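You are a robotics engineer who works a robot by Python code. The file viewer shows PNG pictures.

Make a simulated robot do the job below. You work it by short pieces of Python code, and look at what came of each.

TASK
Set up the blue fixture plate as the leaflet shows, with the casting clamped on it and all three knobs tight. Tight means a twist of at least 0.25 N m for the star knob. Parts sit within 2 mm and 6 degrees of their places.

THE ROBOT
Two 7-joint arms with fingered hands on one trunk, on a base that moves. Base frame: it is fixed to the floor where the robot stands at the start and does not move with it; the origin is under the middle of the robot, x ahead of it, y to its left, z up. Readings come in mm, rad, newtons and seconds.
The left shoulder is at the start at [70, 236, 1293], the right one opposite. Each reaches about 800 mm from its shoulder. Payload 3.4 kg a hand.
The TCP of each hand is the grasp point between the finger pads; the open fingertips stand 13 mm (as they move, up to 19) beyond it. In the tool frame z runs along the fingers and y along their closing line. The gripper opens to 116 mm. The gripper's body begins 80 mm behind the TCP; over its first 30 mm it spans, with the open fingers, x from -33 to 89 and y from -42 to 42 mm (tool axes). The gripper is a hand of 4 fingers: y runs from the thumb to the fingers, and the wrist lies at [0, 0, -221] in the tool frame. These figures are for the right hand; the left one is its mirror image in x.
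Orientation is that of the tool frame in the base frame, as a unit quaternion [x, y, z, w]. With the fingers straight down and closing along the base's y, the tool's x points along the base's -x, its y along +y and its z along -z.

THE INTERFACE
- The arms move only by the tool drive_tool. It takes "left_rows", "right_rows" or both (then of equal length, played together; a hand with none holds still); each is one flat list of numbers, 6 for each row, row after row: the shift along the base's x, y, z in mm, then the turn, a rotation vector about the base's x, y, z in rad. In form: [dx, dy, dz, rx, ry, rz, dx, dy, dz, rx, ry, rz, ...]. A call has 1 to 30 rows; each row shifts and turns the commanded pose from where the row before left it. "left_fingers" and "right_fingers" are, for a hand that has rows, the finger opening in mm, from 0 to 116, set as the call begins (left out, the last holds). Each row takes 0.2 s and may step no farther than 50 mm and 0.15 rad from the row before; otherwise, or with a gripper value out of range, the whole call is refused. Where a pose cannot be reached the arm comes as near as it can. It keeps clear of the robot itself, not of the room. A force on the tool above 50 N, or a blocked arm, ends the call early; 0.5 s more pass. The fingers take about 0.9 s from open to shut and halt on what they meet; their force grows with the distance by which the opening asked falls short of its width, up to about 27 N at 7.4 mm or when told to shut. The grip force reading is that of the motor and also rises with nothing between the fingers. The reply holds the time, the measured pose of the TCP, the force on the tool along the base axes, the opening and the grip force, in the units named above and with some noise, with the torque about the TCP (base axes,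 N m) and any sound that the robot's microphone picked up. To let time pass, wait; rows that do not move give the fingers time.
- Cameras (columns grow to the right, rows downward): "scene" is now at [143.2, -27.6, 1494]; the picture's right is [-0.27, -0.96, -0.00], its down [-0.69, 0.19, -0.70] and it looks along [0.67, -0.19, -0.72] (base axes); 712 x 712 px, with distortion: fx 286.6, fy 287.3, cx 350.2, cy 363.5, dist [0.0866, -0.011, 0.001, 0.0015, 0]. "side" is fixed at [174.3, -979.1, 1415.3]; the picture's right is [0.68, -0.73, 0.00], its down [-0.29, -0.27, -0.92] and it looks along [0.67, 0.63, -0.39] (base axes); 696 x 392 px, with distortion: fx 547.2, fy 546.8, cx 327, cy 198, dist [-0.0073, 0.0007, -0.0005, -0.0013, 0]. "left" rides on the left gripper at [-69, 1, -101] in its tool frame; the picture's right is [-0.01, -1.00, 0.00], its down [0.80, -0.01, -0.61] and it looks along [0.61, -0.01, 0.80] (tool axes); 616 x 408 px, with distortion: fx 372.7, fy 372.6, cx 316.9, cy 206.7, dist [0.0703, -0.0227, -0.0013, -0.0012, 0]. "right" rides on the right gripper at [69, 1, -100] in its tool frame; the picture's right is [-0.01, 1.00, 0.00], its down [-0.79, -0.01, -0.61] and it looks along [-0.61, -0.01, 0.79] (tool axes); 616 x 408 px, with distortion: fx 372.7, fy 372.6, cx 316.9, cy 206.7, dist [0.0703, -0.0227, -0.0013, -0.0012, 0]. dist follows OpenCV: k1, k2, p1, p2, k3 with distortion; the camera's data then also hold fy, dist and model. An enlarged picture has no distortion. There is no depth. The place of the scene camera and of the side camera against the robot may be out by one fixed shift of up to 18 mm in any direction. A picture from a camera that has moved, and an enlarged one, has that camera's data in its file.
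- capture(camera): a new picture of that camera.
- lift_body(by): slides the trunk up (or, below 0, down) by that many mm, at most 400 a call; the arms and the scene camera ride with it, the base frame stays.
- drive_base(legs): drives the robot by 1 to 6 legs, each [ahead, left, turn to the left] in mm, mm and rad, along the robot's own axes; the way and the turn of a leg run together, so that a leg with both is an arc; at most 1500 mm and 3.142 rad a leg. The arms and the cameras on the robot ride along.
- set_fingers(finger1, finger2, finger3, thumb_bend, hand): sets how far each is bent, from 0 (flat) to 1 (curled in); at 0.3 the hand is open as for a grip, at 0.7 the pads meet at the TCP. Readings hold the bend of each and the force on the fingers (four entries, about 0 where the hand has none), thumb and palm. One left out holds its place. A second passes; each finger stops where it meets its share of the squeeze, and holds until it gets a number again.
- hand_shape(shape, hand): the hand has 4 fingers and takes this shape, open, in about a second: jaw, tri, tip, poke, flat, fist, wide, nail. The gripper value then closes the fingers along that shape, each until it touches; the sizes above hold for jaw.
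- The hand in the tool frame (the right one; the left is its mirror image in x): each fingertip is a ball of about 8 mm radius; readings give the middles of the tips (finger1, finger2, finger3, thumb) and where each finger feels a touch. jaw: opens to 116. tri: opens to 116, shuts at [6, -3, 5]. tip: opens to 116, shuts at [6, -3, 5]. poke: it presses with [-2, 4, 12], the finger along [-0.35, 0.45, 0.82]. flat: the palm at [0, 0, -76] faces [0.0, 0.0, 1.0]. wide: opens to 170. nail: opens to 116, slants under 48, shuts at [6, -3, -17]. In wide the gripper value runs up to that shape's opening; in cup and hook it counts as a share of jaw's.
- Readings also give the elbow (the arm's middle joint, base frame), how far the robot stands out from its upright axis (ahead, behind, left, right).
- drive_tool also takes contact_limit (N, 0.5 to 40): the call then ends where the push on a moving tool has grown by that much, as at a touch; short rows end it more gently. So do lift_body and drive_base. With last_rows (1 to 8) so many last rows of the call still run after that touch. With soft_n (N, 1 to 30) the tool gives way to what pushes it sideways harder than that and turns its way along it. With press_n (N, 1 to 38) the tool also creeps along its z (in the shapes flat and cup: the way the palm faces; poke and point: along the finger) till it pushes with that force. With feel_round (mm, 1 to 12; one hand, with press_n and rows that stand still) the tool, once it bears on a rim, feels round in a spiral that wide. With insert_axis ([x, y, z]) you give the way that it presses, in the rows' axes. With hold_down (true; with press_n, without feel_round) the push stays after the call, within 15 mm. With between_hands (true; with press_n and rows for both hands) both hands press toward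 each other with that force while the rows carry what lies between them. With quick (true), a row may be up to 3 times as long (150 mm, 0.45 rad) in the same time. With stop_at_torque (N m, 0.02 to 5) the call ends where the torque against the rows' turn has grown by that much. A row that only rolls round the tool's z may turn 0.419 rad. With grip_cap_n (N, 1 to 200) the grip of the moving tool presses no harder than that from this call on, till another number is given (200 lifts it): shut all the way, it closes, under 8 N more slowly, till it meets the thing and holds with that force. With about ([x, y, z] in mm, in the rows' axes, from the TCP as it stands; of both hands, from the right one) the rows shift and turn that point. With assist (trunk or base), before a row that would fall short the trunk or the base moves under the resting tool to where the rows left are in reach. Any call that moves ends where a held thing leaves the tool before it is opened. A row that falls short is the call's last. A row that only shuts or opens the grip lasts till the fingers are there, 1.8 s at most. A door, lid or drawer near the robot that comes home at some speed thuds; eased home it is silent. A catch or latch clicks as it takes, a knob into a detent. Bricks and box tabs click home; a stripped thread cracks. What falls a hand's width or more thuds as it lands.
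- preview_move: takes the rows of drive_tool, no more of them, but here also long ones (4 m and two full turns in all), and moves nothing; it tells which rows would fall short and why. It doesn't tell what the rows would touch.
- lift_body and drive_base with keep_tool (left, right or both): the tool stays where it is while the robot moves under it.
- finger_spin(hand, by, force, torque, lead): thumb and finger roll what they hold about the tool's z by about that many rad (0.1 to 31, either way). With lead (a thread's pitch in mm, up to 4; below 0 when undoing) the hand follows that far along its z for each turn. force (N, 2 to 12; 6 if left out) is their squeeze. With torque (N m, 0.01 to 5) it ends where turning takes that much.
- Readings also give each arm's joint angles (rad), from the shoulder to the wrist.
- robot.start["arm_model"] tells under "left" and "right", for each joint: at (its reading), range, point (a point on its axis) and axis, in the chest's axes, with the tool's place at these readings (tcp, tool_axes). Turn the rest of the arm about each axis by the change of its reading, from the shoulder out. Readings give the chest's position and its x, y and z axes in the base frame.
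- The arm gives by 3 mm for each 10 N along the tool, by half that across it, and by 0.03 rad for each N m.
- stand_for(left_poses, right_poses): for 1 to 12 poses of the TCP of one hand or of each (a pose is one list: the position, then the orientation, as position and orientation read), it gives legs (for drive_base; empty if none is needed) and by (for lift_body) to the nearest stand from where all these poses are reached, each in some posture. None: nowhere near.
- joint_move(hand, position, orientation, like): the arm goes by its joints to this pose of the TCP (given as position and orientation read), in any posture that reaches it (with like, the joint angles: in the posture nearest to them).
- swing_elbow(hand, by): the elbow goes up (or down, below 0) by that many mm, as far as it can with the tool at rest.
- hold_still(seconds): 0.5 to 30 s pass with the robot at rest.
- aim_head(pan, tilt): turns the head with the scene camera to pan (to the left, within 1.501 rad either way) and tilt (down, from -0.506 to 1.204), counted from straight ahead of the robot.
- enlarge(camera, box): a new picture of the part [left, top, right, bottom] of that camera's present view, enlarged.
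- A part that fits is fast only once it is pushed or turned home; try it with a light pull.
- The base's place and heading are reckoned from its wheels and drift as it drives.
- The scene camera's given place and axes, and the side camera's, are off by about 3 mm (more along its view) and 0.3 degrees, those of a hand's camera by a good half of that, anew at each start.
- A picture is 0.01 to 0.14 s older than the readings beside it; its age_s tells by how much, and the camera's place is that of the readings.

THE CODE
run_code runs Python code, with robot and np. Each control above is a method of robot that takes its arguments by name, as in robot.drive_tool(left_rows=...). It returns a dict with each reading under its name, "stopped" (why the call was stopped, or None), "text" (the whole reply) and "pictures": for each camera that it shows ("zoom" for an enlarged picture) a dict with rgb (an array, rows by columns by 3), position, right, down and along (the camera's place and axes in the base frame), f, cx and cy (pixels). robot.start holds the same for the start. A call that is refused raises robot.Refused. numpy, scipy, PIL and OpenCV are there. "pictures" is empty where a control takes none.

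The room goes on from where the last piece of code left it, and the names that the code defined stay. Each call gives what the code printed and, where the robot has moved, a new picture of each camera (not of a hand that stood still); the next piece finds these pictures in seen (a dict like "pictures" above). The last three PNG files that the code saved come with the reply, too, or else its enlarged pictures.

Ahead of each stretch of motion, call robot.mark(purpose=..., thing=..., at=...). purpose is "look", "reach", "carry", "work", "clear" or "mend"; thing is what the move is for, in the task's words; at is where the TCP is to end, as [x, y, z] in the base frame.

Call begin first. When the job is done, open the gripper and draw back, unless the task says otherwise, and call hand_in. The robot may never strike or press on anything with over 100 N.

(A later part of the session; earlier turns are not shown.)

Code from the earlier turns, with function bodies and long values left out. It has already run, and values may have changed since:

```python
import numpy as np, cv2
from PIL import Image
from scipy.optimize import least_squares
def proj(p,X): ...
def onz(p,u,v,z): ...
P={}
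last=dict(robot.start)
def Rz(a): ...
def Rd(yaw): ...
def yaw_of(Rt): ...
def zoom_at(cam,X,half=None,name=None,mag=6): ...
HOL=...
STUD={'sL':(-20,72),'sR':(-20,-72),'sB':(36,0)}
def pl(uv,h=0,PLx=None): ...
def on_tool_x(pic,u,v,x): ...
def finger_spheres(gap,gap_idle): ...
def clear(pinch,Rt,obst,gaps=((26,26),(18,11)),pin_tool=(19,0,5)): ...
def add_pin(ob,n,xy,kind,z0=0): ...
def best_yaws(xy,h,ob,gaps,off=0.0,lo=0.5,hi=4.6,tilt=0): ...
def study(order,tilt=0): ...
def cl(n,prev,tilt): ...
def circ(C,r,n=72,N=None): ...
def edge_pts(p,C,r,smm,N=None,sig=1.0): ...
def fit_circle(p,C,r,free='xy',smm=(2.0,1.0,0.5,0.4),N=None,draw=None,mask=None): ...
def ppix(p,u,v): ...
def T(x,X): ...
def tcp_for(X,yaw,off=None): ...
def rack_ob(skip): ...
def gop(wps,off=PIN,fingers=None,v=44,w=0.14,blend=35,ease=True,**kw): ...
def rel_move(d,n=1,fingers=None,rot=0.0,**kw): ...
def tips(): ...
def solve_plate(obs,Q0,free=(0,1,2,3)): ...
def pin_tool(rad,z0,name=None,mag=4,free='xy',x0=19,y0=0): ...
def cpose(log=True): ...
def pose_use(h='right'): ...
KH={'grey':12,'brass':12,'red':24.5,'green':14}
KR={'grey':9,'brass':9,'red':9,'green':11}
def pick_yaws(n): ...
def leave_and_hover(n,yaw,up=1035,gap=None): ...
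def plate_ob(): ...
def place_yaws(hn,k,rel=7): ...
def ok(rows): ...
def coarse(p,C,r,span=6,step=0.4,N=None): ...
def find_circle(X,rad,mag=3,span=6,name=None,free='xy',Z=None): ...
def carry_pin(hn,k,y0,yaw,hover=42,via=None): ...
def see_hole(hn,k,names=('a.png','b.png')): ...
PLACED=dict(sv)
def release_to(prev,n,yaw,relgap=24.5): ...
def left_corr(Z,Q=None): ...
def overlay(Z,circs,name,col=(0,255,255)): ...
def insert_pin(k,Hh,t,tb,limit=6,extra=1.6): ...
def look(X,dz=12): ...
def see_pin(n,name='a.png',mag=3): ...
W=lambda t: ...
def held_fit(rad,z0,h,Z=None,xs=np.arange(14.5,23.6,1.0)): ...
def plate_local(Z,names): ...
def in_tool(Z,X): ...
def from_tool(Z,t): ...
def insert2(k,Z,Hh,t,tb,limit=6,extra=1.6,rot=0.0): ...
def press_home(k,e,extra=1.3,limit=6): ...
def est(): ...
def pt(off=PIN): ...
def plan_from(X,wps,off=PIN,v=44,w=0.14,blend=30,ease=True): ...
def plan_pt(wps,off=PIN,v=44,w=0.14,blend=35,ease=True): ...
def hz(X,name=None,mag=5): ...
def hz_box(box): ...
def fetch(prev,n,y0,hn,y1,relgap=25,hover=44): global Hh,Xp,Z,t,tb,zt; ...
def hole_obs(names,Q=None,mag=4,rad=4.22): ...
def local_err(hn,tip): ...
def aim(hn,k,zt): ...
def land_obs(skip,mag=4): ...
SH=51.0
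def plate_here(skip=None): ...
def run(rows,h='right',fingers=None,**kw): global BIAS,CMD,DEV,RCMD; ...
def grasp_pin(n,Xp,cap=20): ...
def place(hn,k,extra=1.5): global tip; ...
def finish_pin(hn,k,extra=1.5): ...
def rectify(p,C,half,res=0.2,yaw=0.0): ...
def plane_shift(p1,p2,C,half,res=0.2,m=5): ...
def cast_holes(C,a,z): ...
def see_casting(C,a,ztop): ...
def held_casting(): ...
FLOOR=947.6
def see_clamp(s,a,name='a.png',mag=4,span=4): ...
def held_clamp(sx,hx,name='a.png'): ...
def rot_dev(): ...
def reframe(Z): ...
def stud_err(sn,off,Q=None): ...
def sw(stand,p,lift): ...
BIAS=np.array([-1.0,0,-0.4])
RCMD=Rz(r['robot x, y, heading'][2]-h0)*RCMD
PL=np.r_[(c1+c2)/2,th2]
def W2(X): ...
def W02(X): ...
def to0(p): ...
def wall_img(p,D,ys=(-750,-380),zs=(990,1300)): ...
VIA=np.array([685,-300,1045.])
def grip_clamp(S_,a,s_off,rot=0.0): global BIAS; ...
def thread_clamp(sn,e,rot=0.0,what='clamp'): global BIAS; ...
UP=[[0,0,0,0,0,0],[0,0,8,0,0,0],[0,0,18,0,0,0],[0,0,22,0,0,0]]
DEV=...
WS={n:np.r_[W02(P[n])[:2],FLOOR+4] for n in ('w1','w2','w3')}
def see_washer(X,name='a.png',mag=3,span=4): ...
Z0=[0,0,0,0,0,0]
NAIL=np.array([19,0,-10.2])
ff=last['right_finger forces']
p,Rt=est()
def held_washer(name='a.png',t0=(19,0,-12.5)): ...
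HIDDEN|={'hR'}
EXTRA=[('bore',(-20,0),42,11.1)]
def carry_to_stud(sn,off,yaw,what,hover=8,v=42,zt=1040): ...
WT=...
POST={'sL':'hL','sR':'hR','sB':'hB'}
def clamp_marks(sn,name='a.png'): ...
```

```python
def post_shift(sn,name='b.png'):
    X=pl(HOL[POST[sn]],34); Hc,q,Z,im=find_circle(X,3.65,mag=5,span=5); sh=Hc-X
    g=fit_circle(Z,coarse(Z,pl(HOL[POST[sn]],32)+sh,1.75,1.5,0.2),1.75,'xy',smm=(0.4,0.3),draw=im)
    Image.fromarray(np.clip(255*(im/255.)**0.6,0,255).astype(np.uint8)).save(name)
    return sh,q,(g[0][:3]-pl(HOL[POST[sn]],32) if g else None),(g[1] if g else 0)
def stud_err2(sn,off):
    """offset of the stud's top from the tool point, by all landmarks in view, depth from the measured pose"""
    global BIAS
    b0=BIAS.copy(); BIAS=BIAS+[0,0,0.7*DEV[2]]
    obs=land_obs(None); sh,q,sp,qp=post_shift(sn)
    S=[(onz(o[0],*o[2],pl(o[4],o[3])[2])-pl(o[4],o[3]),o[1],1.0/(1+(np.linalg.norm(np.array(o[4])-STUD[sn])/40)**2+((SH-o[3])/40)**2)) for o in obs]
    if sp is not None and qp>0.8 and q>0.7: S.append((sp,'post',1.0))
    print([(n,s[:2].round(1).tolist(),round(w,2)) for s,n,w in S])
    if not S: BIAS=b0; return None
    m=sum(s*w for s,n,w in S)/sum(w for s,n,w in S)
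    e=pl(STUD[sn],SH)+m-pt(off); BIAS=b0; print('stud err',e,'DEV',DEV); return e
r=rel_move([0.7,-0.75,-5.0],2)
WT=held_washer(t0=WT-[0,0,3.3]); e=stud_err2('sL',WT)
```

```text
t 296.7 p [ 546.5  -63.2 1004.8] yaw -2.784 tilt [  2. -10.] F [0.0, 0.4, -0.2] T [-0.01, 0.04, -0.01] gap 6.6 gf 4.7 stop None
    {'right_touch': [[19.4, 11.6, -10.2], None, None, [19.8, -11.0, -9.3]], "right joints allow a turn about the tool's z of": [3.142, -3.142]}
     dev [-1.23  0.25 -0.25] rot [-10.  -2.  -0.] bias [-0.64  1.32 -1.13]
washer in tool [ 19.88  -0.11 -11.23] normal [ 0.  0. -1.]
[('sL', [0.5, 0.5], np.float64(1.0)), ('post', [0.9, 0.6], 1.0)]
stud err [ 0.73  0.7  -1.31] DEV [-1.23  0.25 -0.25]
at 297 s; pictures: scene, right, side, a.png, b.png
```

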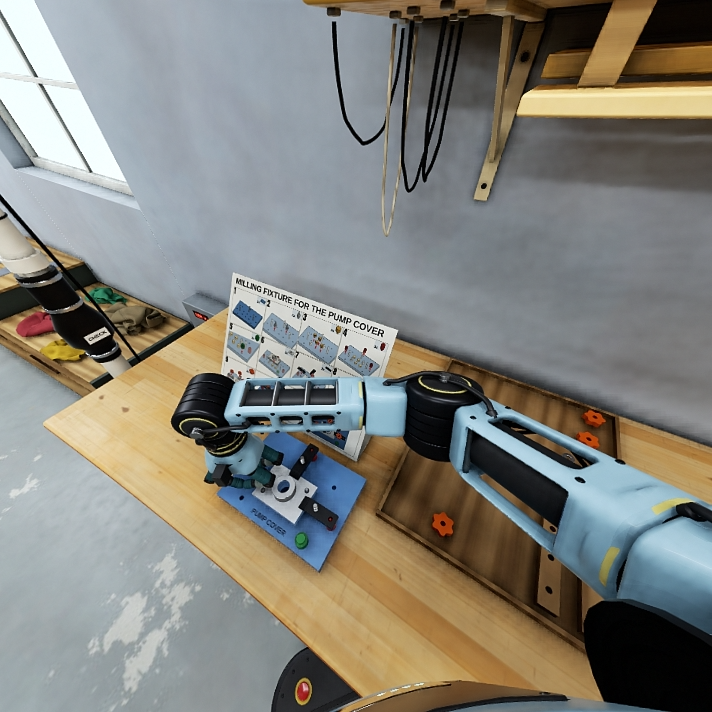

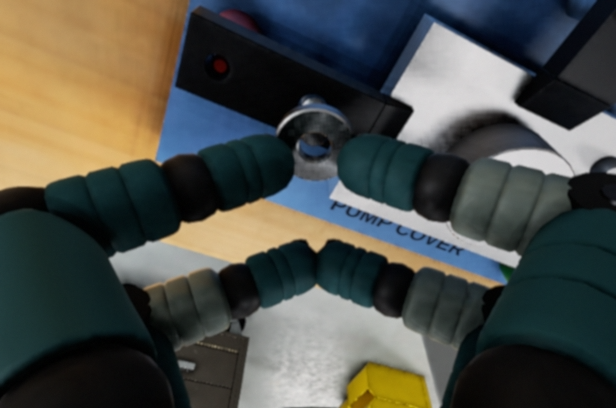

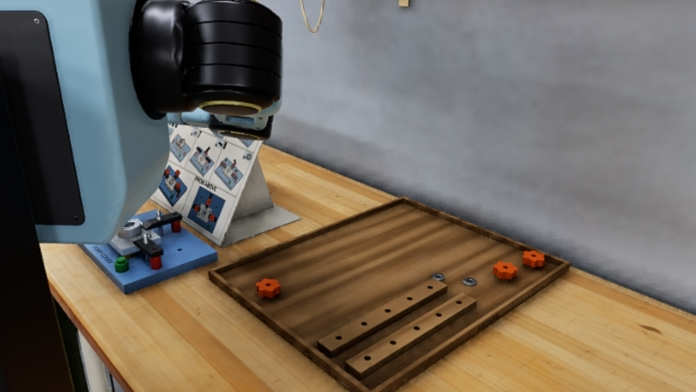

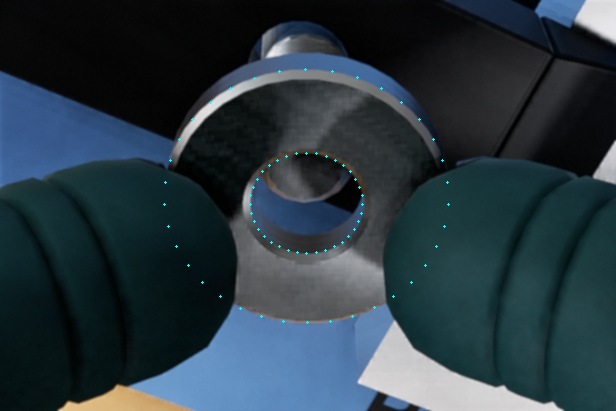

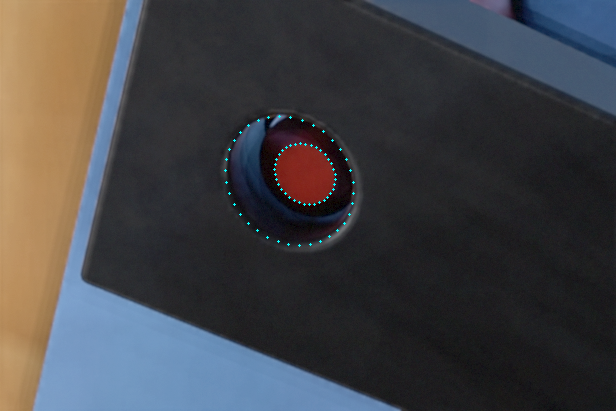

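```python
def thread_washer(sn,e,what):
    global BIAS
    robot.mark(purpose='work',thing='slide the %s down the stud'%what,at=[float(v) for v in est()[0]+[e[0],e[1],e[2]-16]])
    lat=e[:2]+0.25*DEV[:2]; dz=e[2]-16.0
    rows=[[lat[0],lat[1],-0.3,0,0,0],[0,0,-1.5,0,0,0],[0,0,-2,0,0,0]]+[[0,0,(dz+3.8)/5,0,0,0]]*5
    b0=BIAS.copy(); r=run(rows,contact_limit=2.5); tips(); BIAS=b0
    hz(pt([19,0,-12]),name='a.png',mag=3); look(pl(STUD[sn],40),0); return r
r=thread_washer('sL',e,'first washer')
```

```text
t 298.7 p [547.7 -63.5 988.5] yaw -2.784 tilt [  2. -10.] F [0.1, 0.8, 2.0] T [0.01, -0.03, 0.02] gap 6.7 gf 5.0 stop None
    {'right_touch': [[20.0, 9.9, -10.7], None, None, [19.1, -11.5, -8.6]], "right joints allow a turn about the tool's z of": [3.142, -3.142]}
     dev [-0.33  0.01  0.82] rot [-10.  -2.  -0.] bias [-0.7   1.32 -0.99]
tips [[19.5, 12.8, -17.8], [-19.6, 6.0, -18.1], [-18.9, -6.0, -17.7], [18.4, -12.7, -18.0]] ff [3.7, 0.1, 0.0, 0.0, 4.5, 0.1] bend [0.72, 0.76, 0.76, 0.48]
at 299 s; pictures: scene, right, side, a.png, b.png, c.png
```

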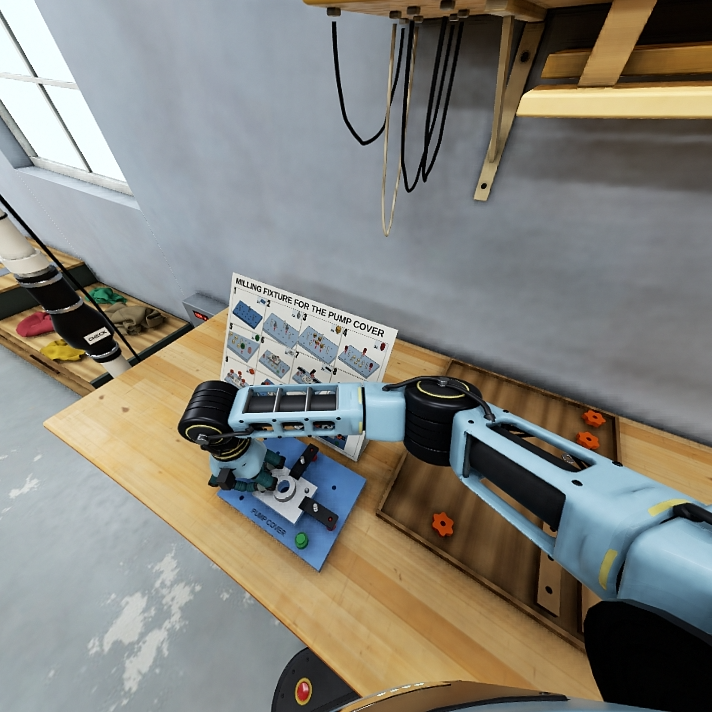

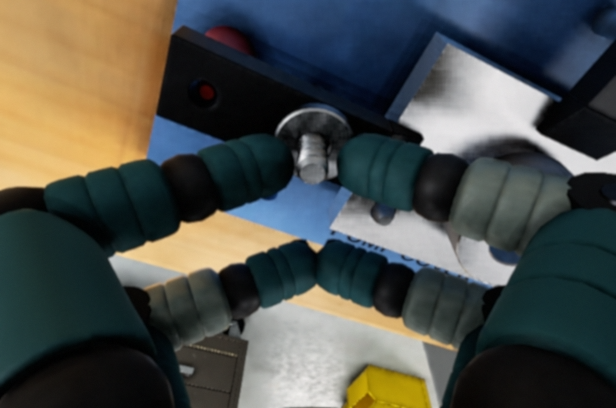

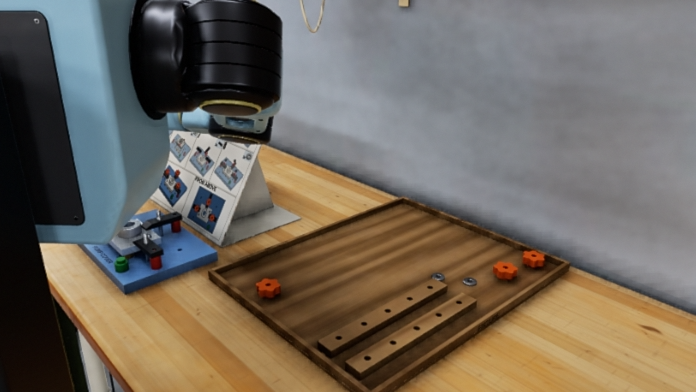

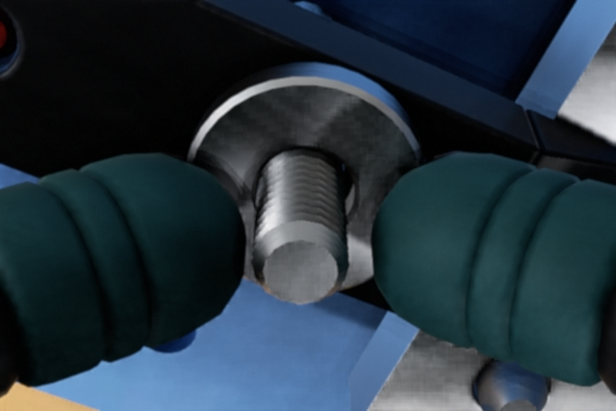

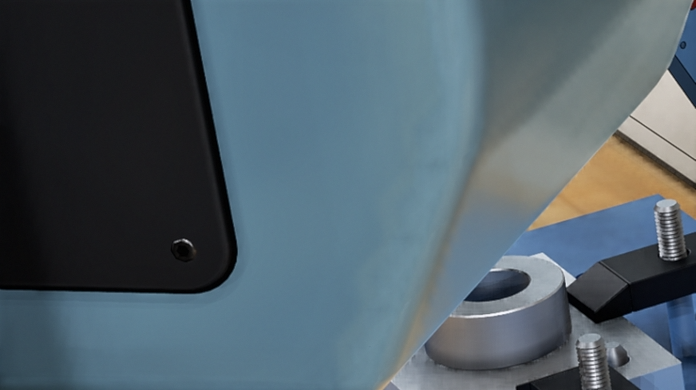

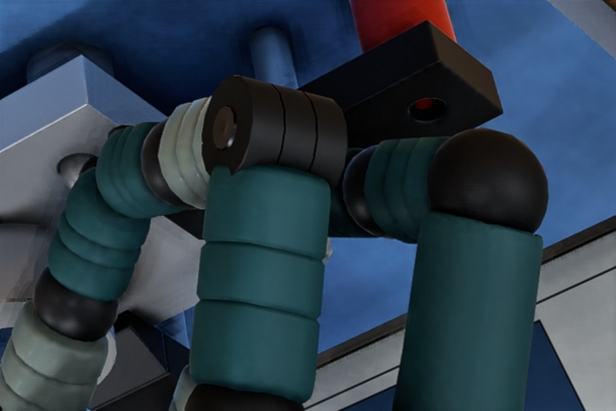

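```python
def nail_spheres(g1,g2):
    S=[]
    for x,g in ((19,g1),(-19,g2)):
        d=(g-32)/2
        ch=np.array([[24+d,-14,5.5],[24+d,-17.5,8.3],[38+d*0.97,-29,8.8],[50+d*0.85,-38,10.3],[61+d*0.65,-49,12.5],[30,-80,12.5]])
        for s in (1,-1):
            for i in range(len(ch)-1):
                for t_ in np.linspace(0,1,5,endpoint=False):
                    c=ch[i]*(1-t_)+ch[i+1]*t_; S.append([x,s*c[0],c[1],c[2]])
    return np.array(S)
def clear_n(pinch,Rt,obst,gaps=((33,33),(10,-4)),pin_tool=(19,0,-9)):
    best=(1e9,None)
    for g in gaps:
        S=nail_spheres(*g); W=np.array(pinch)+Rt.apply(S[:,:3]-pin_tool)
        for n,(x,y,r_,top) in obst.items():
            dr=np.hypot(W[:,0]-x,W[:,1]-y)-r_; dz=W[:,2]-top
            d=np.where((dr>0)&(dz>0),np.hypot(dr,dz),np.maximum(dr,dz))-S[:,3]
            if d.min()<best[0]: best=(round(float(d.min()),1),n)
    return best
KN={n:W02(P[n]) for n in ('knobA','knobB','knobC')}; print(KN)
tray={n:(KN[n][0],KN[n][1],21,FLOOR+20) for n in KN}
for nm,a,b in (('r1','brass1','brass2'),('r2','grey2','red3')):
    A_,B_=W02(P[a]),W02(P[b]); u=(B_-A_)[:2]; u/=np.linalg.norm(u); nrm=np.array([-u[1],u[0]])
    for s in np.arange(-80,23,4):
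        for l in (-10,0,10): tray['%s_%d_%d'%(nm,s,l)]=(*(B_[:2]+u*s+nrm*l),4,FLOOR+12)
for n,other in (('w2','w3'),('w3','w2')):
    ob=dict(tray); ob[other]=(*WS[other][:2],11,FLOOR+4)
    print(n,[(round(float(y),1),clear_n([*WS[n][:2],FLOOR],Rd(y),ob)[0]) for y in np.arange(1.0,5.1,0.2)])
    print(n,'alone',[(round(float(y),1),clear_n([*WS[n][:2],FLOOR],Rd(y),tray)[0]) for y in np.arange(1.0,5.1,0.2)])
for sn in ('sB','sR'):
    ob={m:(*pl(STUD[m])[:2],4,PL[2]+51) for m in STUD if m!=sn}; ob['boss']=(*pl((-20,0))[:2],21,PL[2]+42)
    print(sn,[(round(float(y),1),clear_n(pl(STUD[sn],35),Rd(y),ob)[0]) for y in np.arange(1.0,5.1,0.2)])
```

```text
{'knobA': array([ 643.94, -408.98,  966.72]), 'knobB': array([ 949.18, -646.86,  966.7 ]), 'knobC': array([1018.02, -662.45,  967.2 ])}
w2 [(1.0, 11.3), (1.2, 7.0), (1.4, 1.7), (1.6, -4.0), (1.8, -8.2), (2.0, -7.4), (2.2, -6.0), (2.4, -2.7), (2.6, -8.3), (2.8, -9.3), (3.0, -10.7), (3.2, -11.8), (3.4, -9.6), (3.6, -9.6), (3.8, -11.5), (4.0, -9.3), (4.2, -9.6), (4.4, -11.8), (4.6, -6.8), (4.8, -5.7), (5.0, -8.7)]
w2 alone [(1.0, 11.3), (1.2, 7.0), (1.4, 1.7), (1.6, -4.0), (1.8, -8.2), (2.0, -7.4), (2.2, -6.0), (2.4, -2.7), (2.6, -8.3), (2.8, -9.3), (3.0, -10.7), (3.2, -11.8), (3.4, -9.6), (3.6, -9.6), (3.8, -11.5), (4.0, -9.3), (4.2, -9.6), (4.4, -11.8), (4.6, -6.8), (4.8, -5.7), (5.0, -8.7)]
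w3 [(1.0, -5.9), (1.2, -5.5), (1.4, -4.5), (1.6, -4.5), (1.8, -3.9), (2.0, -3.5), (2.2, -4.5), (2.4, -4.5), (2.6, -4.5), (2.8, -4.5), (3.0, 0.5), (3.2, 1.2), (3.4, -2.7), (3.6, -4.5), (3.8, -0.6), (4.0, -5.1), (4.2, -6.1), (4.4, -4.9), (4.6, -6.9), (4.8, -11.0), (5.0, -13.2)]
w3 alone [(1.0, -5.9), (1.2, -5.5), (1.4, -2.0), (1.6, 2.6), (1.8, -0.3), (2.0, -2.6), (2.2, -4.5), (2.4, 0.2), (2.6, 0.1), (2.8, -1.1), (3.0, 3.7), (3.2, 1.2), (3.4, -2.7), (3.6, -4.5), (3.8, -0.6), (4.0, -5.1), (4.2, -6.1), (4.4, -4.9), (4.6, -6.9), (4.8, -11.0), (5.0, -13.2)]
sB [(1.0, 4.9), (1.2, 1.5), (1.4, -0.2), (1.6, -0.1), (1.8, 1.8), (2.0, -3.3), (2.2, -7.5), (2.4, -7.5), (2.6, -7.5), (2.8, -7.5), (3.0, -7.5), (3.2, -7.5), (3.4, -7.5), (3.6, -7.5), (3.8, -7.5), (4.0, -6.7), (4.2, -0.9), (4.4, 0.8), (4.6, -0.3), (4.8, 0.3), (5.0, 2.6)]
sR [(1.0, -1.9), (1.2, 2.0), (1.4, 4.5), (1.6, 4.4), (1.8, 1.5), (2.0, -2.1), (2.2, -2.4), (2.4, 0.4), (2.6, 4.9), (2.8, 10.6), (3.0, 8.9), (3.2, 9.4), (3.4, 11.9), (3.6, 16.8), (3.8, 23.5), (4.0, 30.2), (4.2, 36.2), (4.4, 40.8), (4.6, 43.5), (4.8, 41.7), (5.0, 37.9)]
at 299 s; pictures: none, as the robot has not moved
```

```python
def to_tray(prev,what,X,yaw,off,gap,hover,via_extra=None,up=UP):
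    robot.mark(purpose='clear',thing=prev,at=[float(v) for v in est()[0]+[0,0,48]])
    run(up,fingers=gap)
    robot.mark(purpose='reach',thing=what,at=[float(v) for v in tcp_for(X,yaw,off)])
    X0=pt(off); y0=yaw_of(RCMD)%(2*np.pi); pts=[]
    if X0[1]>-100: pts.append(np.array([605,-180,X0[2]+2]))
    pts+=[np.r_[VIA[:2]+[-5,-12],max(1030,X0[2]-10)],np.r_[X[:2],X[2]+hover+28]]
    L=np.cumsum([np.linalg.norm(b-a) for a,b in zip([X0]+pts[:-1],pts)])
    wp=[(p_,y0+(yaw-y0)*l/L[-1]) for p_,l in zip(pts,L)]+[(np.array(X)+[0,0,hover],yaw)]
    rows=plan_pt(wp,off=off,blend=30)
    if not ok(rows): return None
    r=run(rows); print(r['right_joint angles']); return r
if to_tray('first washer','second washer',np.r_[WS['w2'][:2],FLOOR],1.0,NAIL,32,30) is not None:
    Wp,q=see_washer(np.r_[WS['w2'][:2],FLOOR+3.3]); zoom_at('left',pl((-20,30),35),name='c.png',mag=4); zoom_at('side',Wp,name='b.png',mag=4)
```

```text
t 300.9 p [ 548.   -64.3 1033.7] yaw -2.784 tilt [ 1. -8.] F [-1.1, 0.3, -0.1] T [0.02, 0.0, -0.02] gap 31.4 gf 0.1 stop None
    {"right joints allow a turn about the tool's z of": [3.142, -3.142]}
     dev [ 0.06 -1.11 -1.18] rot [-8. -1. -0.] bias [-0.63  1.12 -1.34]
t 305.4 p [ 882.3 -555.5  968.3] yaw 1.002 tilt [-6.  3.] F [0.1, -0.7, 0.1] T [0.04, -0.02, 0.02] gap 31.4 gf 0.2 stop None
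    {"right joints allow a turn about the tool's z of": [1.396, -4.363]}
     dev [ 0.32 -0.93  0.83] rot [3. 6. 2.] bias [-0.57  0.96 -1.19]
[0.576, 1.656, -1.108, 1.798, -1.614, 1.037, 1.459]
washer [ 868.37 -570.21  950.9 ] 1.0 hole (array([ 868.41, -570.21,  950.9 ,    4.25]), 0.99) free z (array([ 868.45, -570.05,  950.43,   10.85]), 1.0) in tool [20.2   1.96 16.65]
at 305 s; pictures: scene, right, side, a.png, c.png, b.png
```

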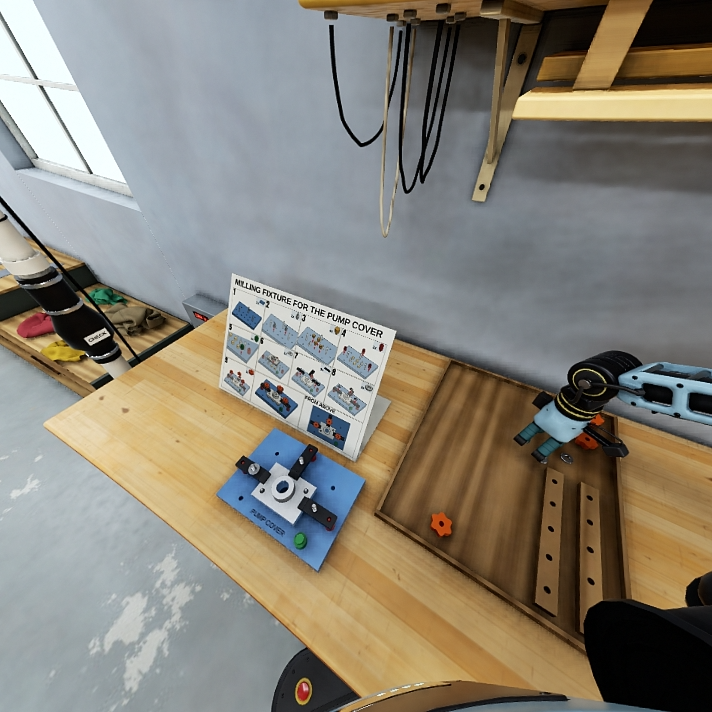

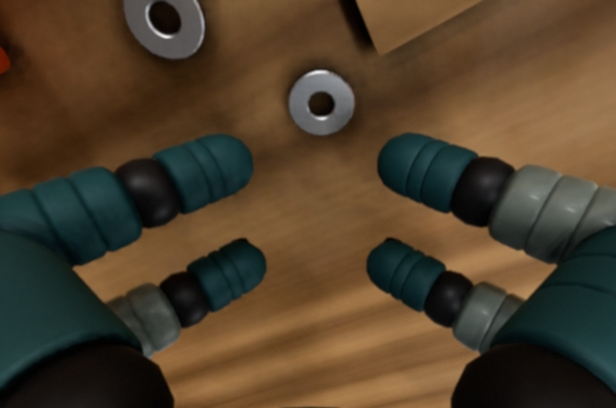

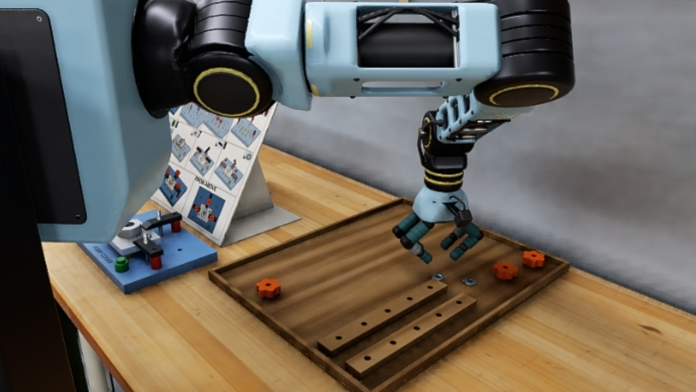

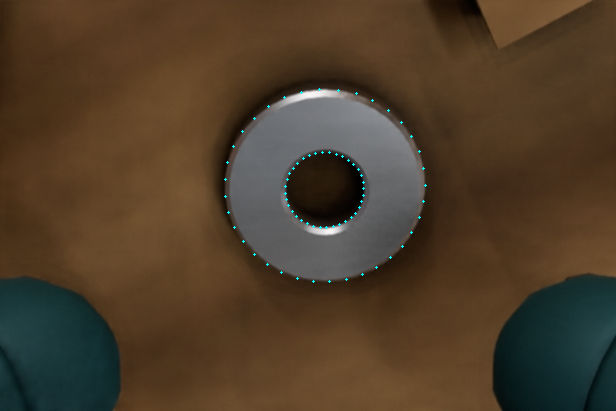

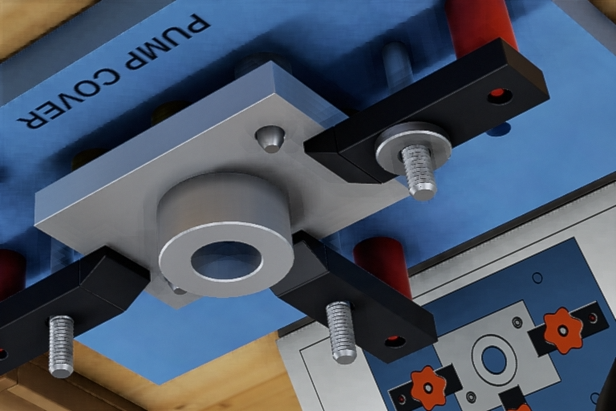

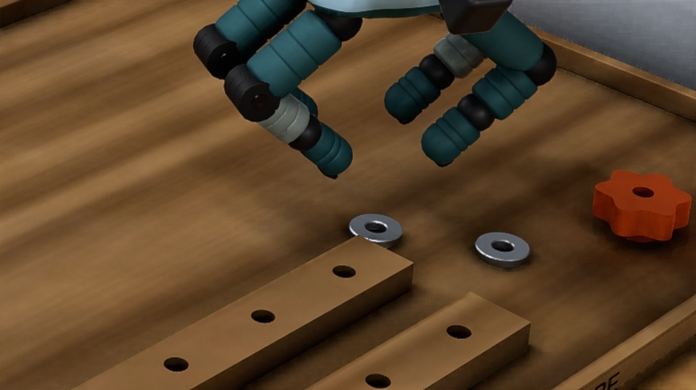

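```python
import inspect
G=Wp+0.5*DEV
r=gop([(np.r_[G[:2],FLOOR+2],1.0)],off=NAIL,v=14); tips()
C,q=see_washer(Wp); print('lat',C-pt(NAIL),'DEV',DEV)
```

```text
t 307.8 p [ 878.9 -553.1  939.5] yaw 1.002 tilt [-4.  3.] F [0.9, -0.1, 0.0] T [-0.01, -0.01, 0.0] gap 31.4 gf 0.0 stop None
    {"right joints allow a turn about the tool's z of": [1.396, -4.363]}
     dev [-0.02  1.1  -0.32] rot [3. 4. 2.] bias [-0.58  1.15 -1.25]
tips [[18.7, 23.8, -17.9], [-18.7, 23.9, -18.0], [-19.0, -24.2, -18.5], [19.7, -24.3, -16.8]] ff [0.0, 0.0, 0.1, 0.1, 0.1, 0.0] bend [0.63, 0.63, 0.63, 0.48]
washer [ 868.83 -570.79  950.9 ] 0.96 hole (array([ 868.9 , -570.72,  950.9 ,    4.25]), 0.94) free z (array([ 868.55, -571.25,  952.03,   10.85]), 0.99) in tool [ 19.1   -0.42 -11.56]
lat [ 0.3  -0.31  1.36] DEV [-0.02  1.1  -0.32]
at 308 s; pictures: scene, right, side, a.png
```

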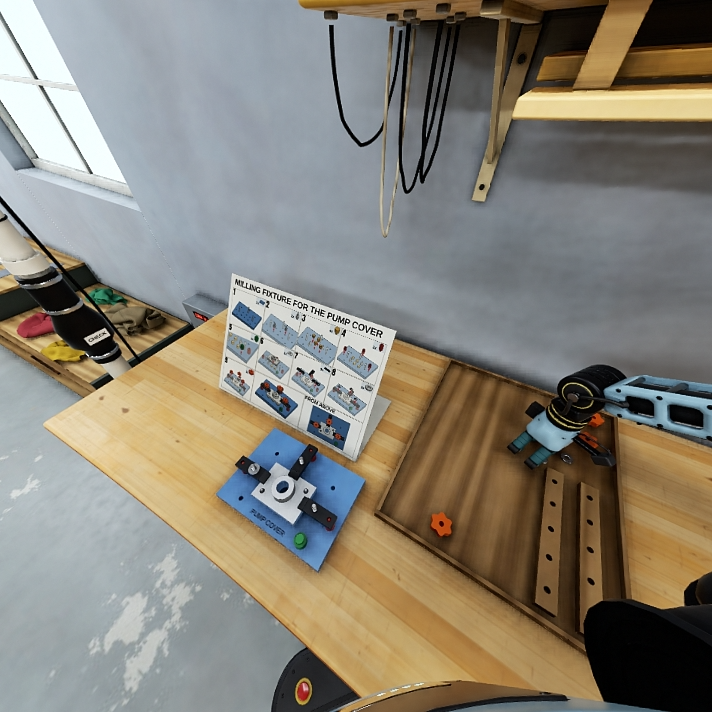

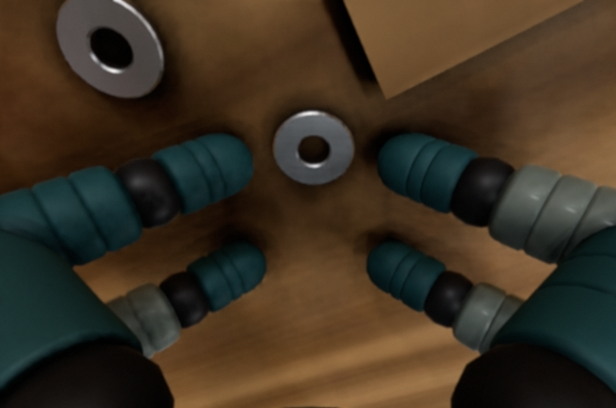

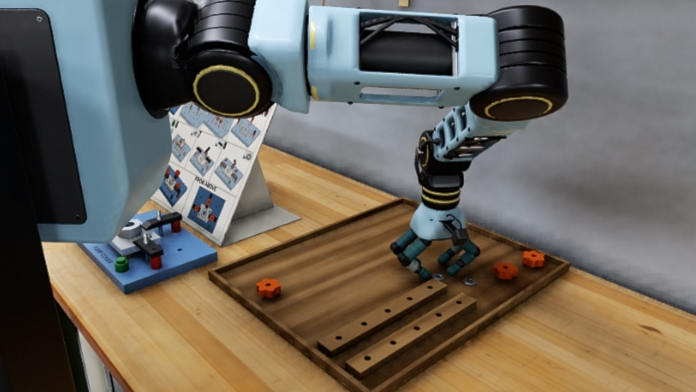

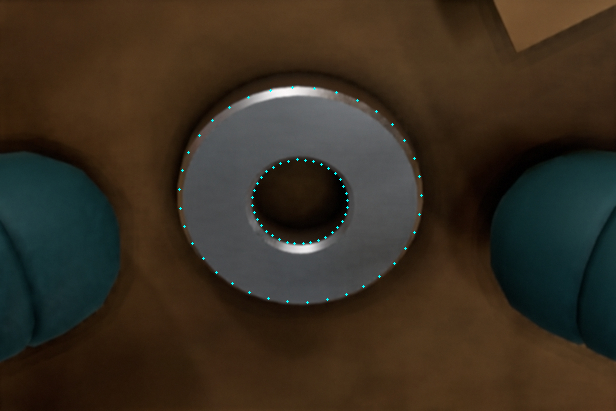

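```python
lat=(C-pt(NAIL))[:2]
b0=BIAS.copy()
r=run([[lat[0]*0.7,lat[1]*0.7,-1,0,0,0]]+[[0,0,-1,0,0,0]]*5,contact_limit=3); tips(); BIAS=b0
print(r['stopped'])
if r['stopped']:
    r=run([Z0]*5,fingers=0,grip_cap_n=5,press_n=3); tips()
    print([k for k in r.keys()])
```

```text
t 309.2 p [ 878.6 -554.5  937.5] yaw 1.002 tilt [-3.  1.] F [-1.1, 0.3, 2.0] T [-0.03, -0.05, 0.01] gap 32.1 gf 0.1 stop stopped in row 5 (right hand): the force on the tool changed by as much as was asked; the commanded pose now lies on the row's line, as far along as the tool got
    {'right_touch': [None, None, [-18.9, -22.6, -7.8], [21.2, -22.8, -8.4]], "right joints allow a turn about the tool's z of": [1.396, -4.363], 'stopped in row 5 (right hand)': "the force on the tool changed by as much as was asked; the commanded pose now lies on the row's line, as far along as the tool got"}
tips [[18.7, 23.8, -17.9], [-18.7, 23.9, -18.0], [-19.3, -24.0, -17.5], [19.7, -24.3, -16.8]] ff [0.0, 0.1, 0.8, 0.0, 1.5, 0.0] bend [0.63, 0.63, 0.62, 0.48]
stopped in row 5 (right hand): the force on the tool changed by as much as was asked; the commanded pose now lies on the row's line, as far along as the tool got
t 310.9 p [ 878.8 -554.7  938.4] yaw 1.002 tilt [-4.  3.] F [0.2, -0.7, 2.4] T [-0.02, 0.01, 0.01] gap 9.5 gf 4.3 stop None
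    {'left_mean force': [0.18, -0.08, -0.21], 'right_mean force': [0.34, -0.3, 2.15], 'right_touch': [[18.5, 10.4, -12.9], None, None, [17.8, -9.5, -13.4]], "right joints allow a turn about the tool's z of": [1.396, -4.363]}
tips [[19.2, 14.7, -18.4], [-18.9, 6.6, -17.6], [-18.7, -5.8, -17.2], [19.0, -15.1, -17.7]] ff [1.4, 0.0, 0.0, 0.0, 1.9, 0.1] bend [0.71, 0.76, 0.76, 0.48]
['stopped', 'text', 't', 'left_position', 'left_orientation', 'left_wrist_force', 'left_mean force', 'left_wrist_torque', 'left_finger_gap', 'left_finger_force', 'left_shape', 'left_bend', 'left_finger forces', 'left_fingertips', 'left_joint angles', 'left_elbow', 'right_position', 'right_orientation', 'right_wrist_force', 'right_mean force', 'right_wrist_torque', 'right_finger_gap', 'right_finger_force', 'right_shape', 'right_bend', 'right_finger forces', 'right_fingertips', 'right_touch', 'right_joint angles', 'right_elbow', "right joints allow a turn about the tool's z of", 'trunk travel left (down, up)', 'robot x, y, heading', 'stands out', 'chest position', 'chest axes', 'head pan, tilt', 'pictures']
at 311 s; pictures: scene, right, side
```

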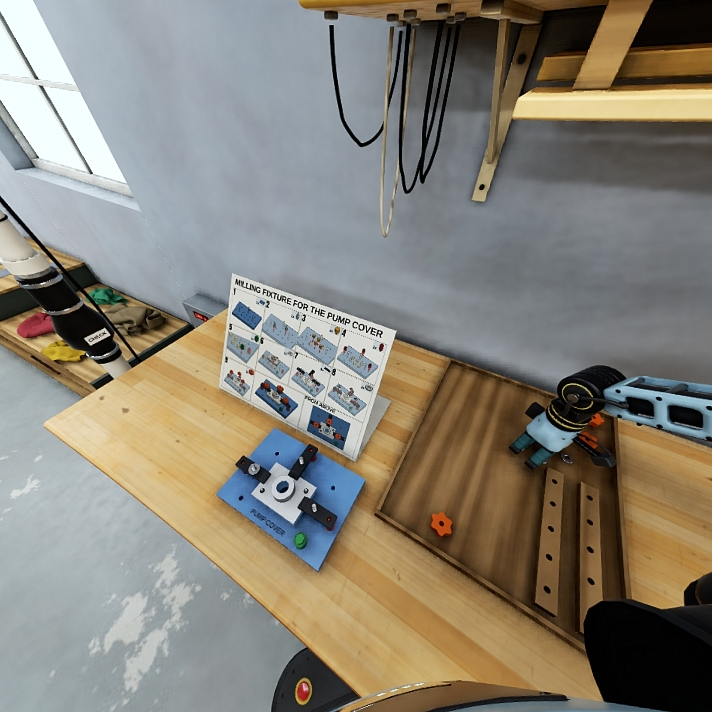

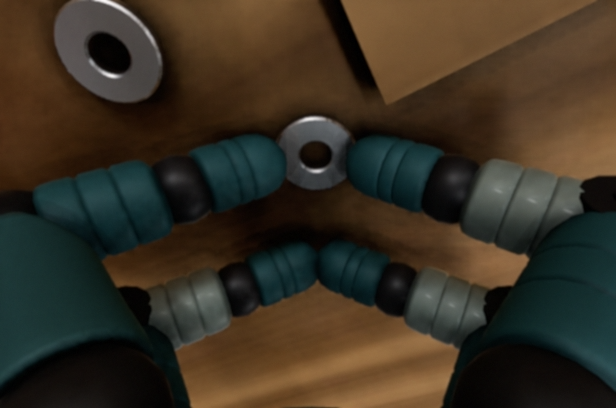

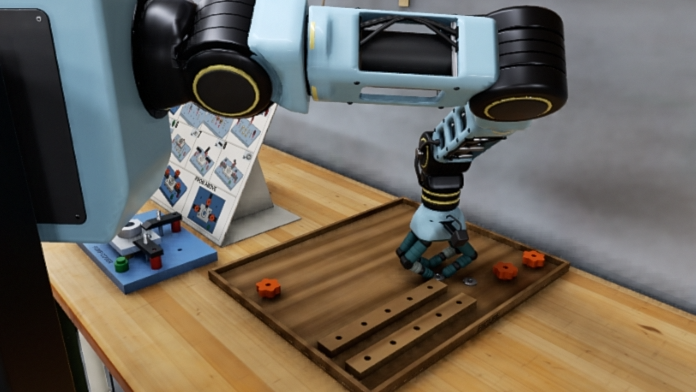

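```python
robot.mark(purpose='carry',thing='second washer',at=[float(a) for a in tcp_for(pl(STUD['sB'],SH-16),1.0,NAIL)])
r=run([[0,0,8,0,0,0]]*3); tips()
WT=held_washer()
ff=r['right_finger forces']
if ff[0]>0.8 and ff[4]>0.8:
    r=carry_to_stud('sB',WT,1.0,'second washer')
    if r is not None:
        WT=held_washer(t0=WT-[0,0,3.3]); e=stud_err2('sB',WT); print(r['right_joint angles'])
        look(pl(STUD['sB'],50),0)
```

```text
t 312.0 p [ 878.4 -554.6  960.8] yaw 1.002 tilt [-4.  3.] F [1.1, 1.0, 0.1] T [0.03, -0.01, 0.01] gap 8.2 gf 5.0 stop None
    {'right_touch': [[19.7, 11.0, -9.9], None, None, [16.0, -10.7, -10.6]], "right joints allow a turn about the tool's z of": [1.396, -4.363]}
     dev [-0.49 -0.12 -0.73] rot [3. 4. 2.] bias [-0.66  1.13 -1.38]
tips [[18.5, 13.8, -18.0], [-18.9, 6.6, -17.6], [-18.7, -5.8, -17.2], [19.1, -14.5, -17.9]] ff [2.8, 0.0, 0.0, 0.0, 2.8, 0.0] bend [0.72, 0.76, 0.77, 0.48]
washer in tool [ 18.74   0.02 -12.59] normal [ 0.  0. -1.]
t 316.3 p [ 627.2 -118.9 1009.8] yaw 0.999 tilt [-6.  6.] F [-0.3, 0.2, -0.2] T [0.0, -0.02, -0.01] gap 8.1 gf 4.6 stop None
    {'right_touch': [[17.3, 10.3, -10.1], None, None, [17.9, -10.7, -10.5]], "right joints allow a turn about the tool's z of": [0.873, -5.585]}
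     dev [-1.05 -1.59 -0.22] rot [ 6.  6. -1.] bias [-0.85  0.85 -1.42]
tips [[18.4, 12.4, -18.3], [-18.9, 6.6, -17.6], [-18.7, -5.8, -17.2], [18.8, -13.3, -18.2]] ff [2.3, 0.0, 0.0, 0.1, 2.3, 0.1] bend [0.72, 0.76, 0.77, 0.48]
washer in tool [ 18.67  -0.2  -12.41] normal [ 0.  0. -1.]
[]
[0.974, 0.22, -1.211, 1.56, -2.161, 1.731, 2.47]
at 316 s; pictures: scene, right, side, a.png, b.png, c.png
```

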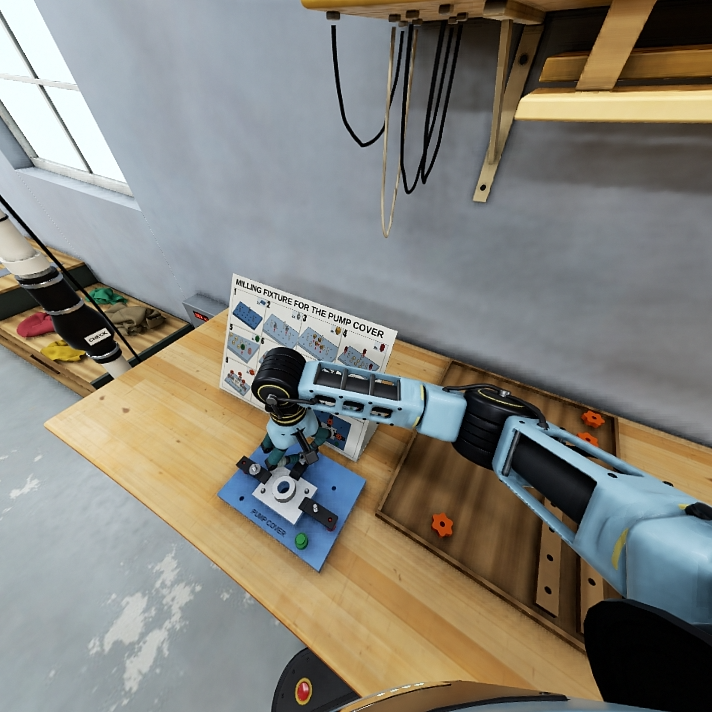

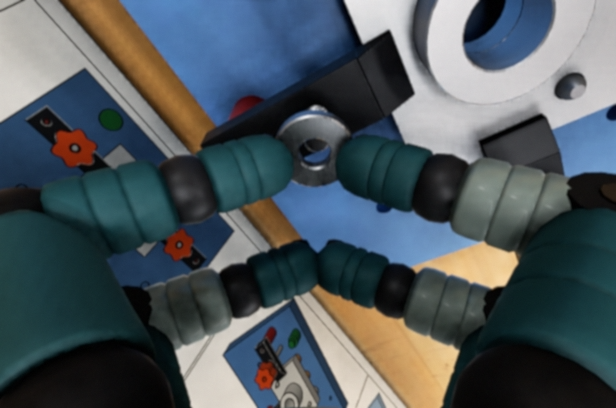

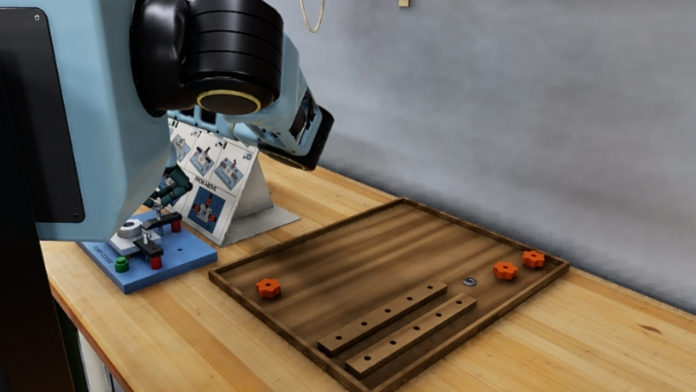

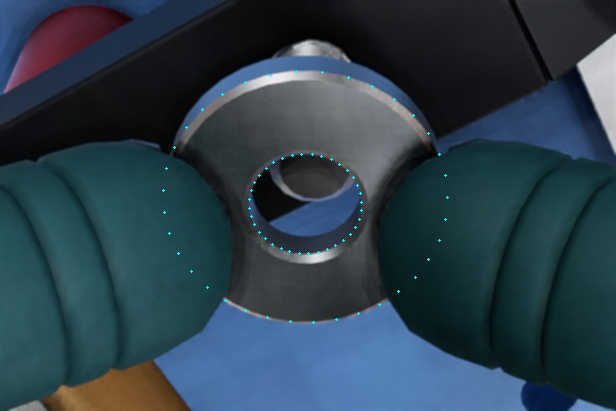

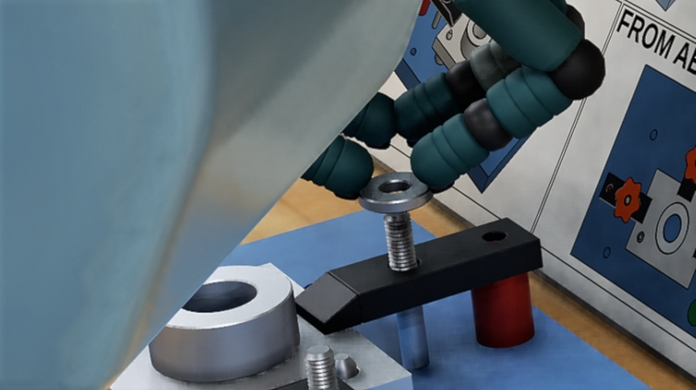

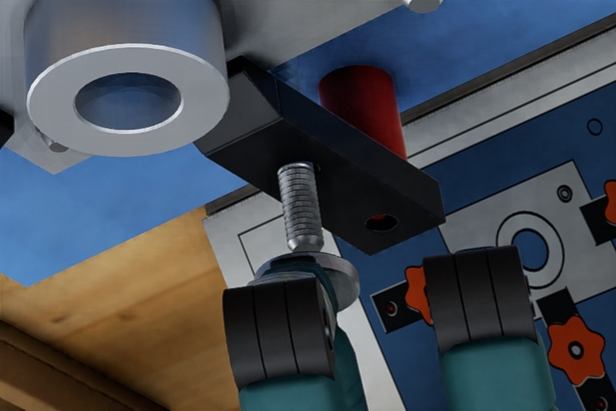

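```python
b0=BIAS.copy(); BIAS=BIAS+[0,0,0.7*DEV[2]]
St=pl(STUD['sB'],SH)
Z=hz(St,mag=6); im=Z['rgb'].copy()
print('pred stud px',proj(Z,St), 'washer pt',pt(WT), 'St',St)
Image.fromarray(im).save('a.png'); Zs=Z
Xb=pl((-20,0),42)
Zb=hz(Xb,mag=2.5); im=Zb['rgb'].copy()
for rad in (21,20.5,12,11):
    for u,v in proj(Zb,circ(Xb,rad,48)): cv2.circle(im,(int(round(u)),int(round(v))),1,(255,0,0),-1)
Image.fromarray(im).save('b.png')
BIAS=b0
print(HOL)
```

```text
pred stud px [[308.69 206.27]] washer pt [ 617.46 -132.88 1019.02] St [ 617.42 -132.55 1011.4 ]
{'f1': (-40, 36), 'f2': (-40, 0), 'f3': (-40, -36), 'b1': (0, 36), 'b2': (0, 0), 'b3': (0, -36), 'hL': (-20, 102), 'hR': (-20, -102), 'hB': (66.5, 0), 'hFL': (-66, 72), 'hFR': (-66, -72), 'hBL': (36.5, 72), 'hBR': (36.5, -72)}
at 316 s; pictures: a.png, b.png
```

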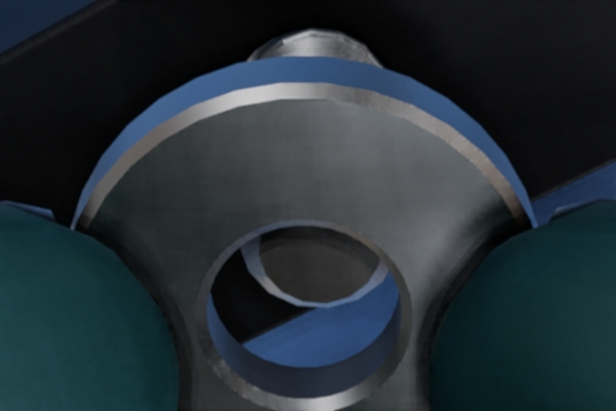

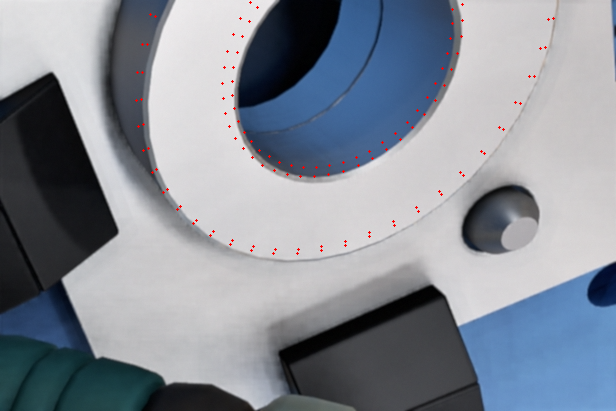

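```python
print(KH,KR,PLACED,EXTRA,HIDDEN)
b0=BIAS.copy(); BIAS=BIAS+[0,0,0.7*DEV[2]]
im=Zs['rgb'].copy()
X0=onz(Zs,319,249,St[2])
f1=fit_circle(Zs,X0,3.0,'xy',smm=(0.3,0.25),draw=im,mask=lambda e:e[:,1]>250)
print('stud',f1,f1[0][:3]-St); Image.fromarray(im).save('a.png')
im=Zb['rgb'].copy()
f2=fit_circle(Zb,Xb+[0,1,0],21,'xyr',smm=(1.5,0.8,0.4),draw=im); print('boss',f2,f2[0][:3]-Xb)
f3=fit_circle(Zb,f2[0][:3],12,'xyr',smm=(0.8,0.4),draw=im); print('bore',f3,f3[0][:3]-Xb)
Xp=pl(HOL['f1'],KH[PLACED['f1']]); print('pin',onz(Zb,518.5,232.5,Xp[2])-Xp)
Image.fromarray(im).save('b.png')
obs=[(Zs,proj(Zs,f1[0][:3])[0],St),(Zb,proj(Zb,f2[0][:3])[0],Xb),(Zb,np.array([518.5,232.5]),Xp)]
s=least_squares(lambda d:np.concatenate([onz(Z_,*u,X_[2]+d[2])[:2]-X_[:2]-d[:2] for Z_,u,X_ in obs]),np.zeros(3)); print(s.x,s.fun)
print('washer pt',pt(WT))
BIAS=b0
```

```text
{'grey': 12, 'brass': 11.2, 'red': 24, 'green': 13.6} {'grey': 9, 'brass': 9, 'red': 9, 'green': 11} {'f1': 'grey', 'b3': 'grey', 'b1': 'brass', 'b2': 'brass', 'f3': 'brass', 'f2': 'brass', 'hL': 'red', 'hB': 'red', 'hR': 'red', 'hFR': 'green'} [('bore', (-20, 0), 42, 11.1)] {'b1', 'b3', 'b2', 'f3', 'hB', 'hR', 'f2', 'hL', 'f1'}
stud (array([ 618.21, -130.39, 1011.4 ,    3.  ]), 0.49) [0.79 2.16 0.  ]
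boss (array([ 561.07, -126.46, 1002.4 ,   20.41]), 0.61) [-0.04  1.55  0.  ]
bore (array([ 561.01, -126.35, 1002.4 ,   11.38]), 0.62) [-0.09  1.66  0.  ]
pin [-6.11 13.43  0.  ]
[-0.22 -1.22 13.18] [-2.76 -2.41  3.69 -3.01 -0.94  5.42]
washer pt [ 617.46 -132.88 1019.02]
at 316 s; pictures: a.png, b.png
```

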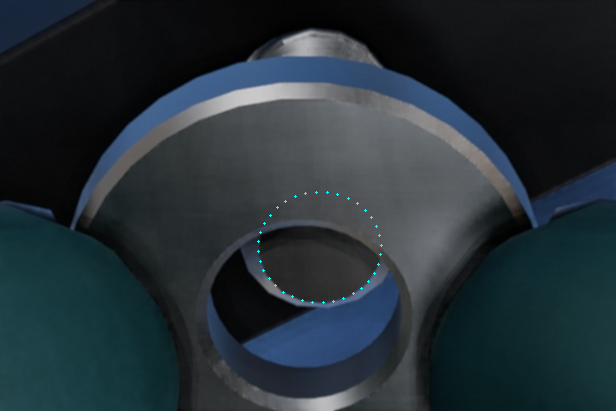

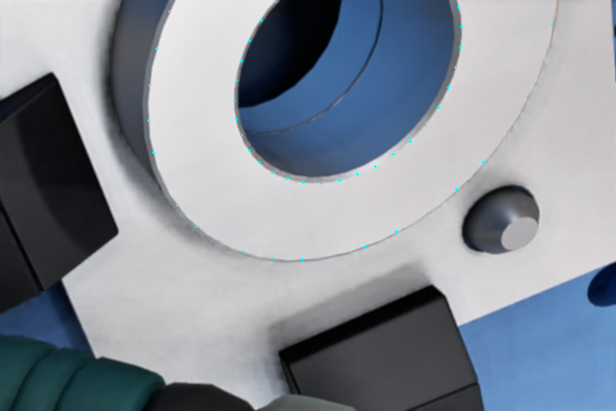

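```python
e=np.array([0.5,2.1,-7.3])
r=rel_move(np.r_[e[:2]+0.6*DEV[:2],-4.3],2); tips()
def stud_thru(sn,WT,name='b.png'):
    global BIAS
    b0=BIAS.copy(); BIAS=BIAS+[0,0,0.7*DEV[2]]
    St=pl(STUD[sn],SH); Z=hz(pt(WT),mag=6); im=Z['rgb'].copy(); W=pt(WT)
    # where the stud's top would show if it were right under the hole
    for u,v in proj(Z,circ(np.r_[W[:2],St[2]],3.0,48)): cv2.circle(im,(int(round(u)),int(round(v))),1,(255,0,0),-1)
    Image.fromarray(im).save(name)
    Xb=pl((-20,0),42); Zb=hz(Xb,mag=2.5); sh=None
    f=fit_circle(Zb,coarse(Zb,Xb,11.3,3),11.35,'xy',smm=(0.6,0.4))
    if f: sh=f[0][:3]-Xb; print('bore shift',sh,f[1],'-> e',St+sh-W)
    BIAS=b0; return Z,W,St
WT=held_washer(t0=WT-[0,0,3.3]); Zs,W,St=stud_thru('sB',WT); print(DEV, St-W)
zoom_at('left',St,name='c.png')
```

```text
t 317.0 p [ 626.6 -116.7 1005.5] yaw 0.999 tilt [-6.  6.] F [-0.3, -1.1, -0.3] T [0.0, -0.01, 0.03] gap 8.1 gf 4.5 stop None
    {'right_touch': [[17.3, 9.6, -9.2], None, None, [17.8, -10.2, -10.2]], "right joints allow a turn about the tool's z of": [0.873, -5.585]}
     dev [-0.69 -0.39 -0.27] rot [ 6.  6. -1.] bias [-0.97  0.78 -1.46]
tips [[18.4, 12.4, -18.3], [-18.9, 6.6, -17.6], [-18.7, -5.8, -17.2], [18.8, -13.3, -18.2]] ff [2.4, 0.1, 0.0, 0.1, 2.3, 0.0] bend [0.72, 0.76, 0.77, 0.48]
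washer in tool [ 18.63  -0.19 -12.34] normal [ 0.  0. -1.]
bore shift [-1.01  0.26  0.  ] 0.5 -> e [-0.81 -0.52 -3.17]
[-0.69 -0.39 -0.27] [ 0.19 -0.78 -3.17]
at 317 s; pictures: scene, right, side, a.png, b.png, c.png
```

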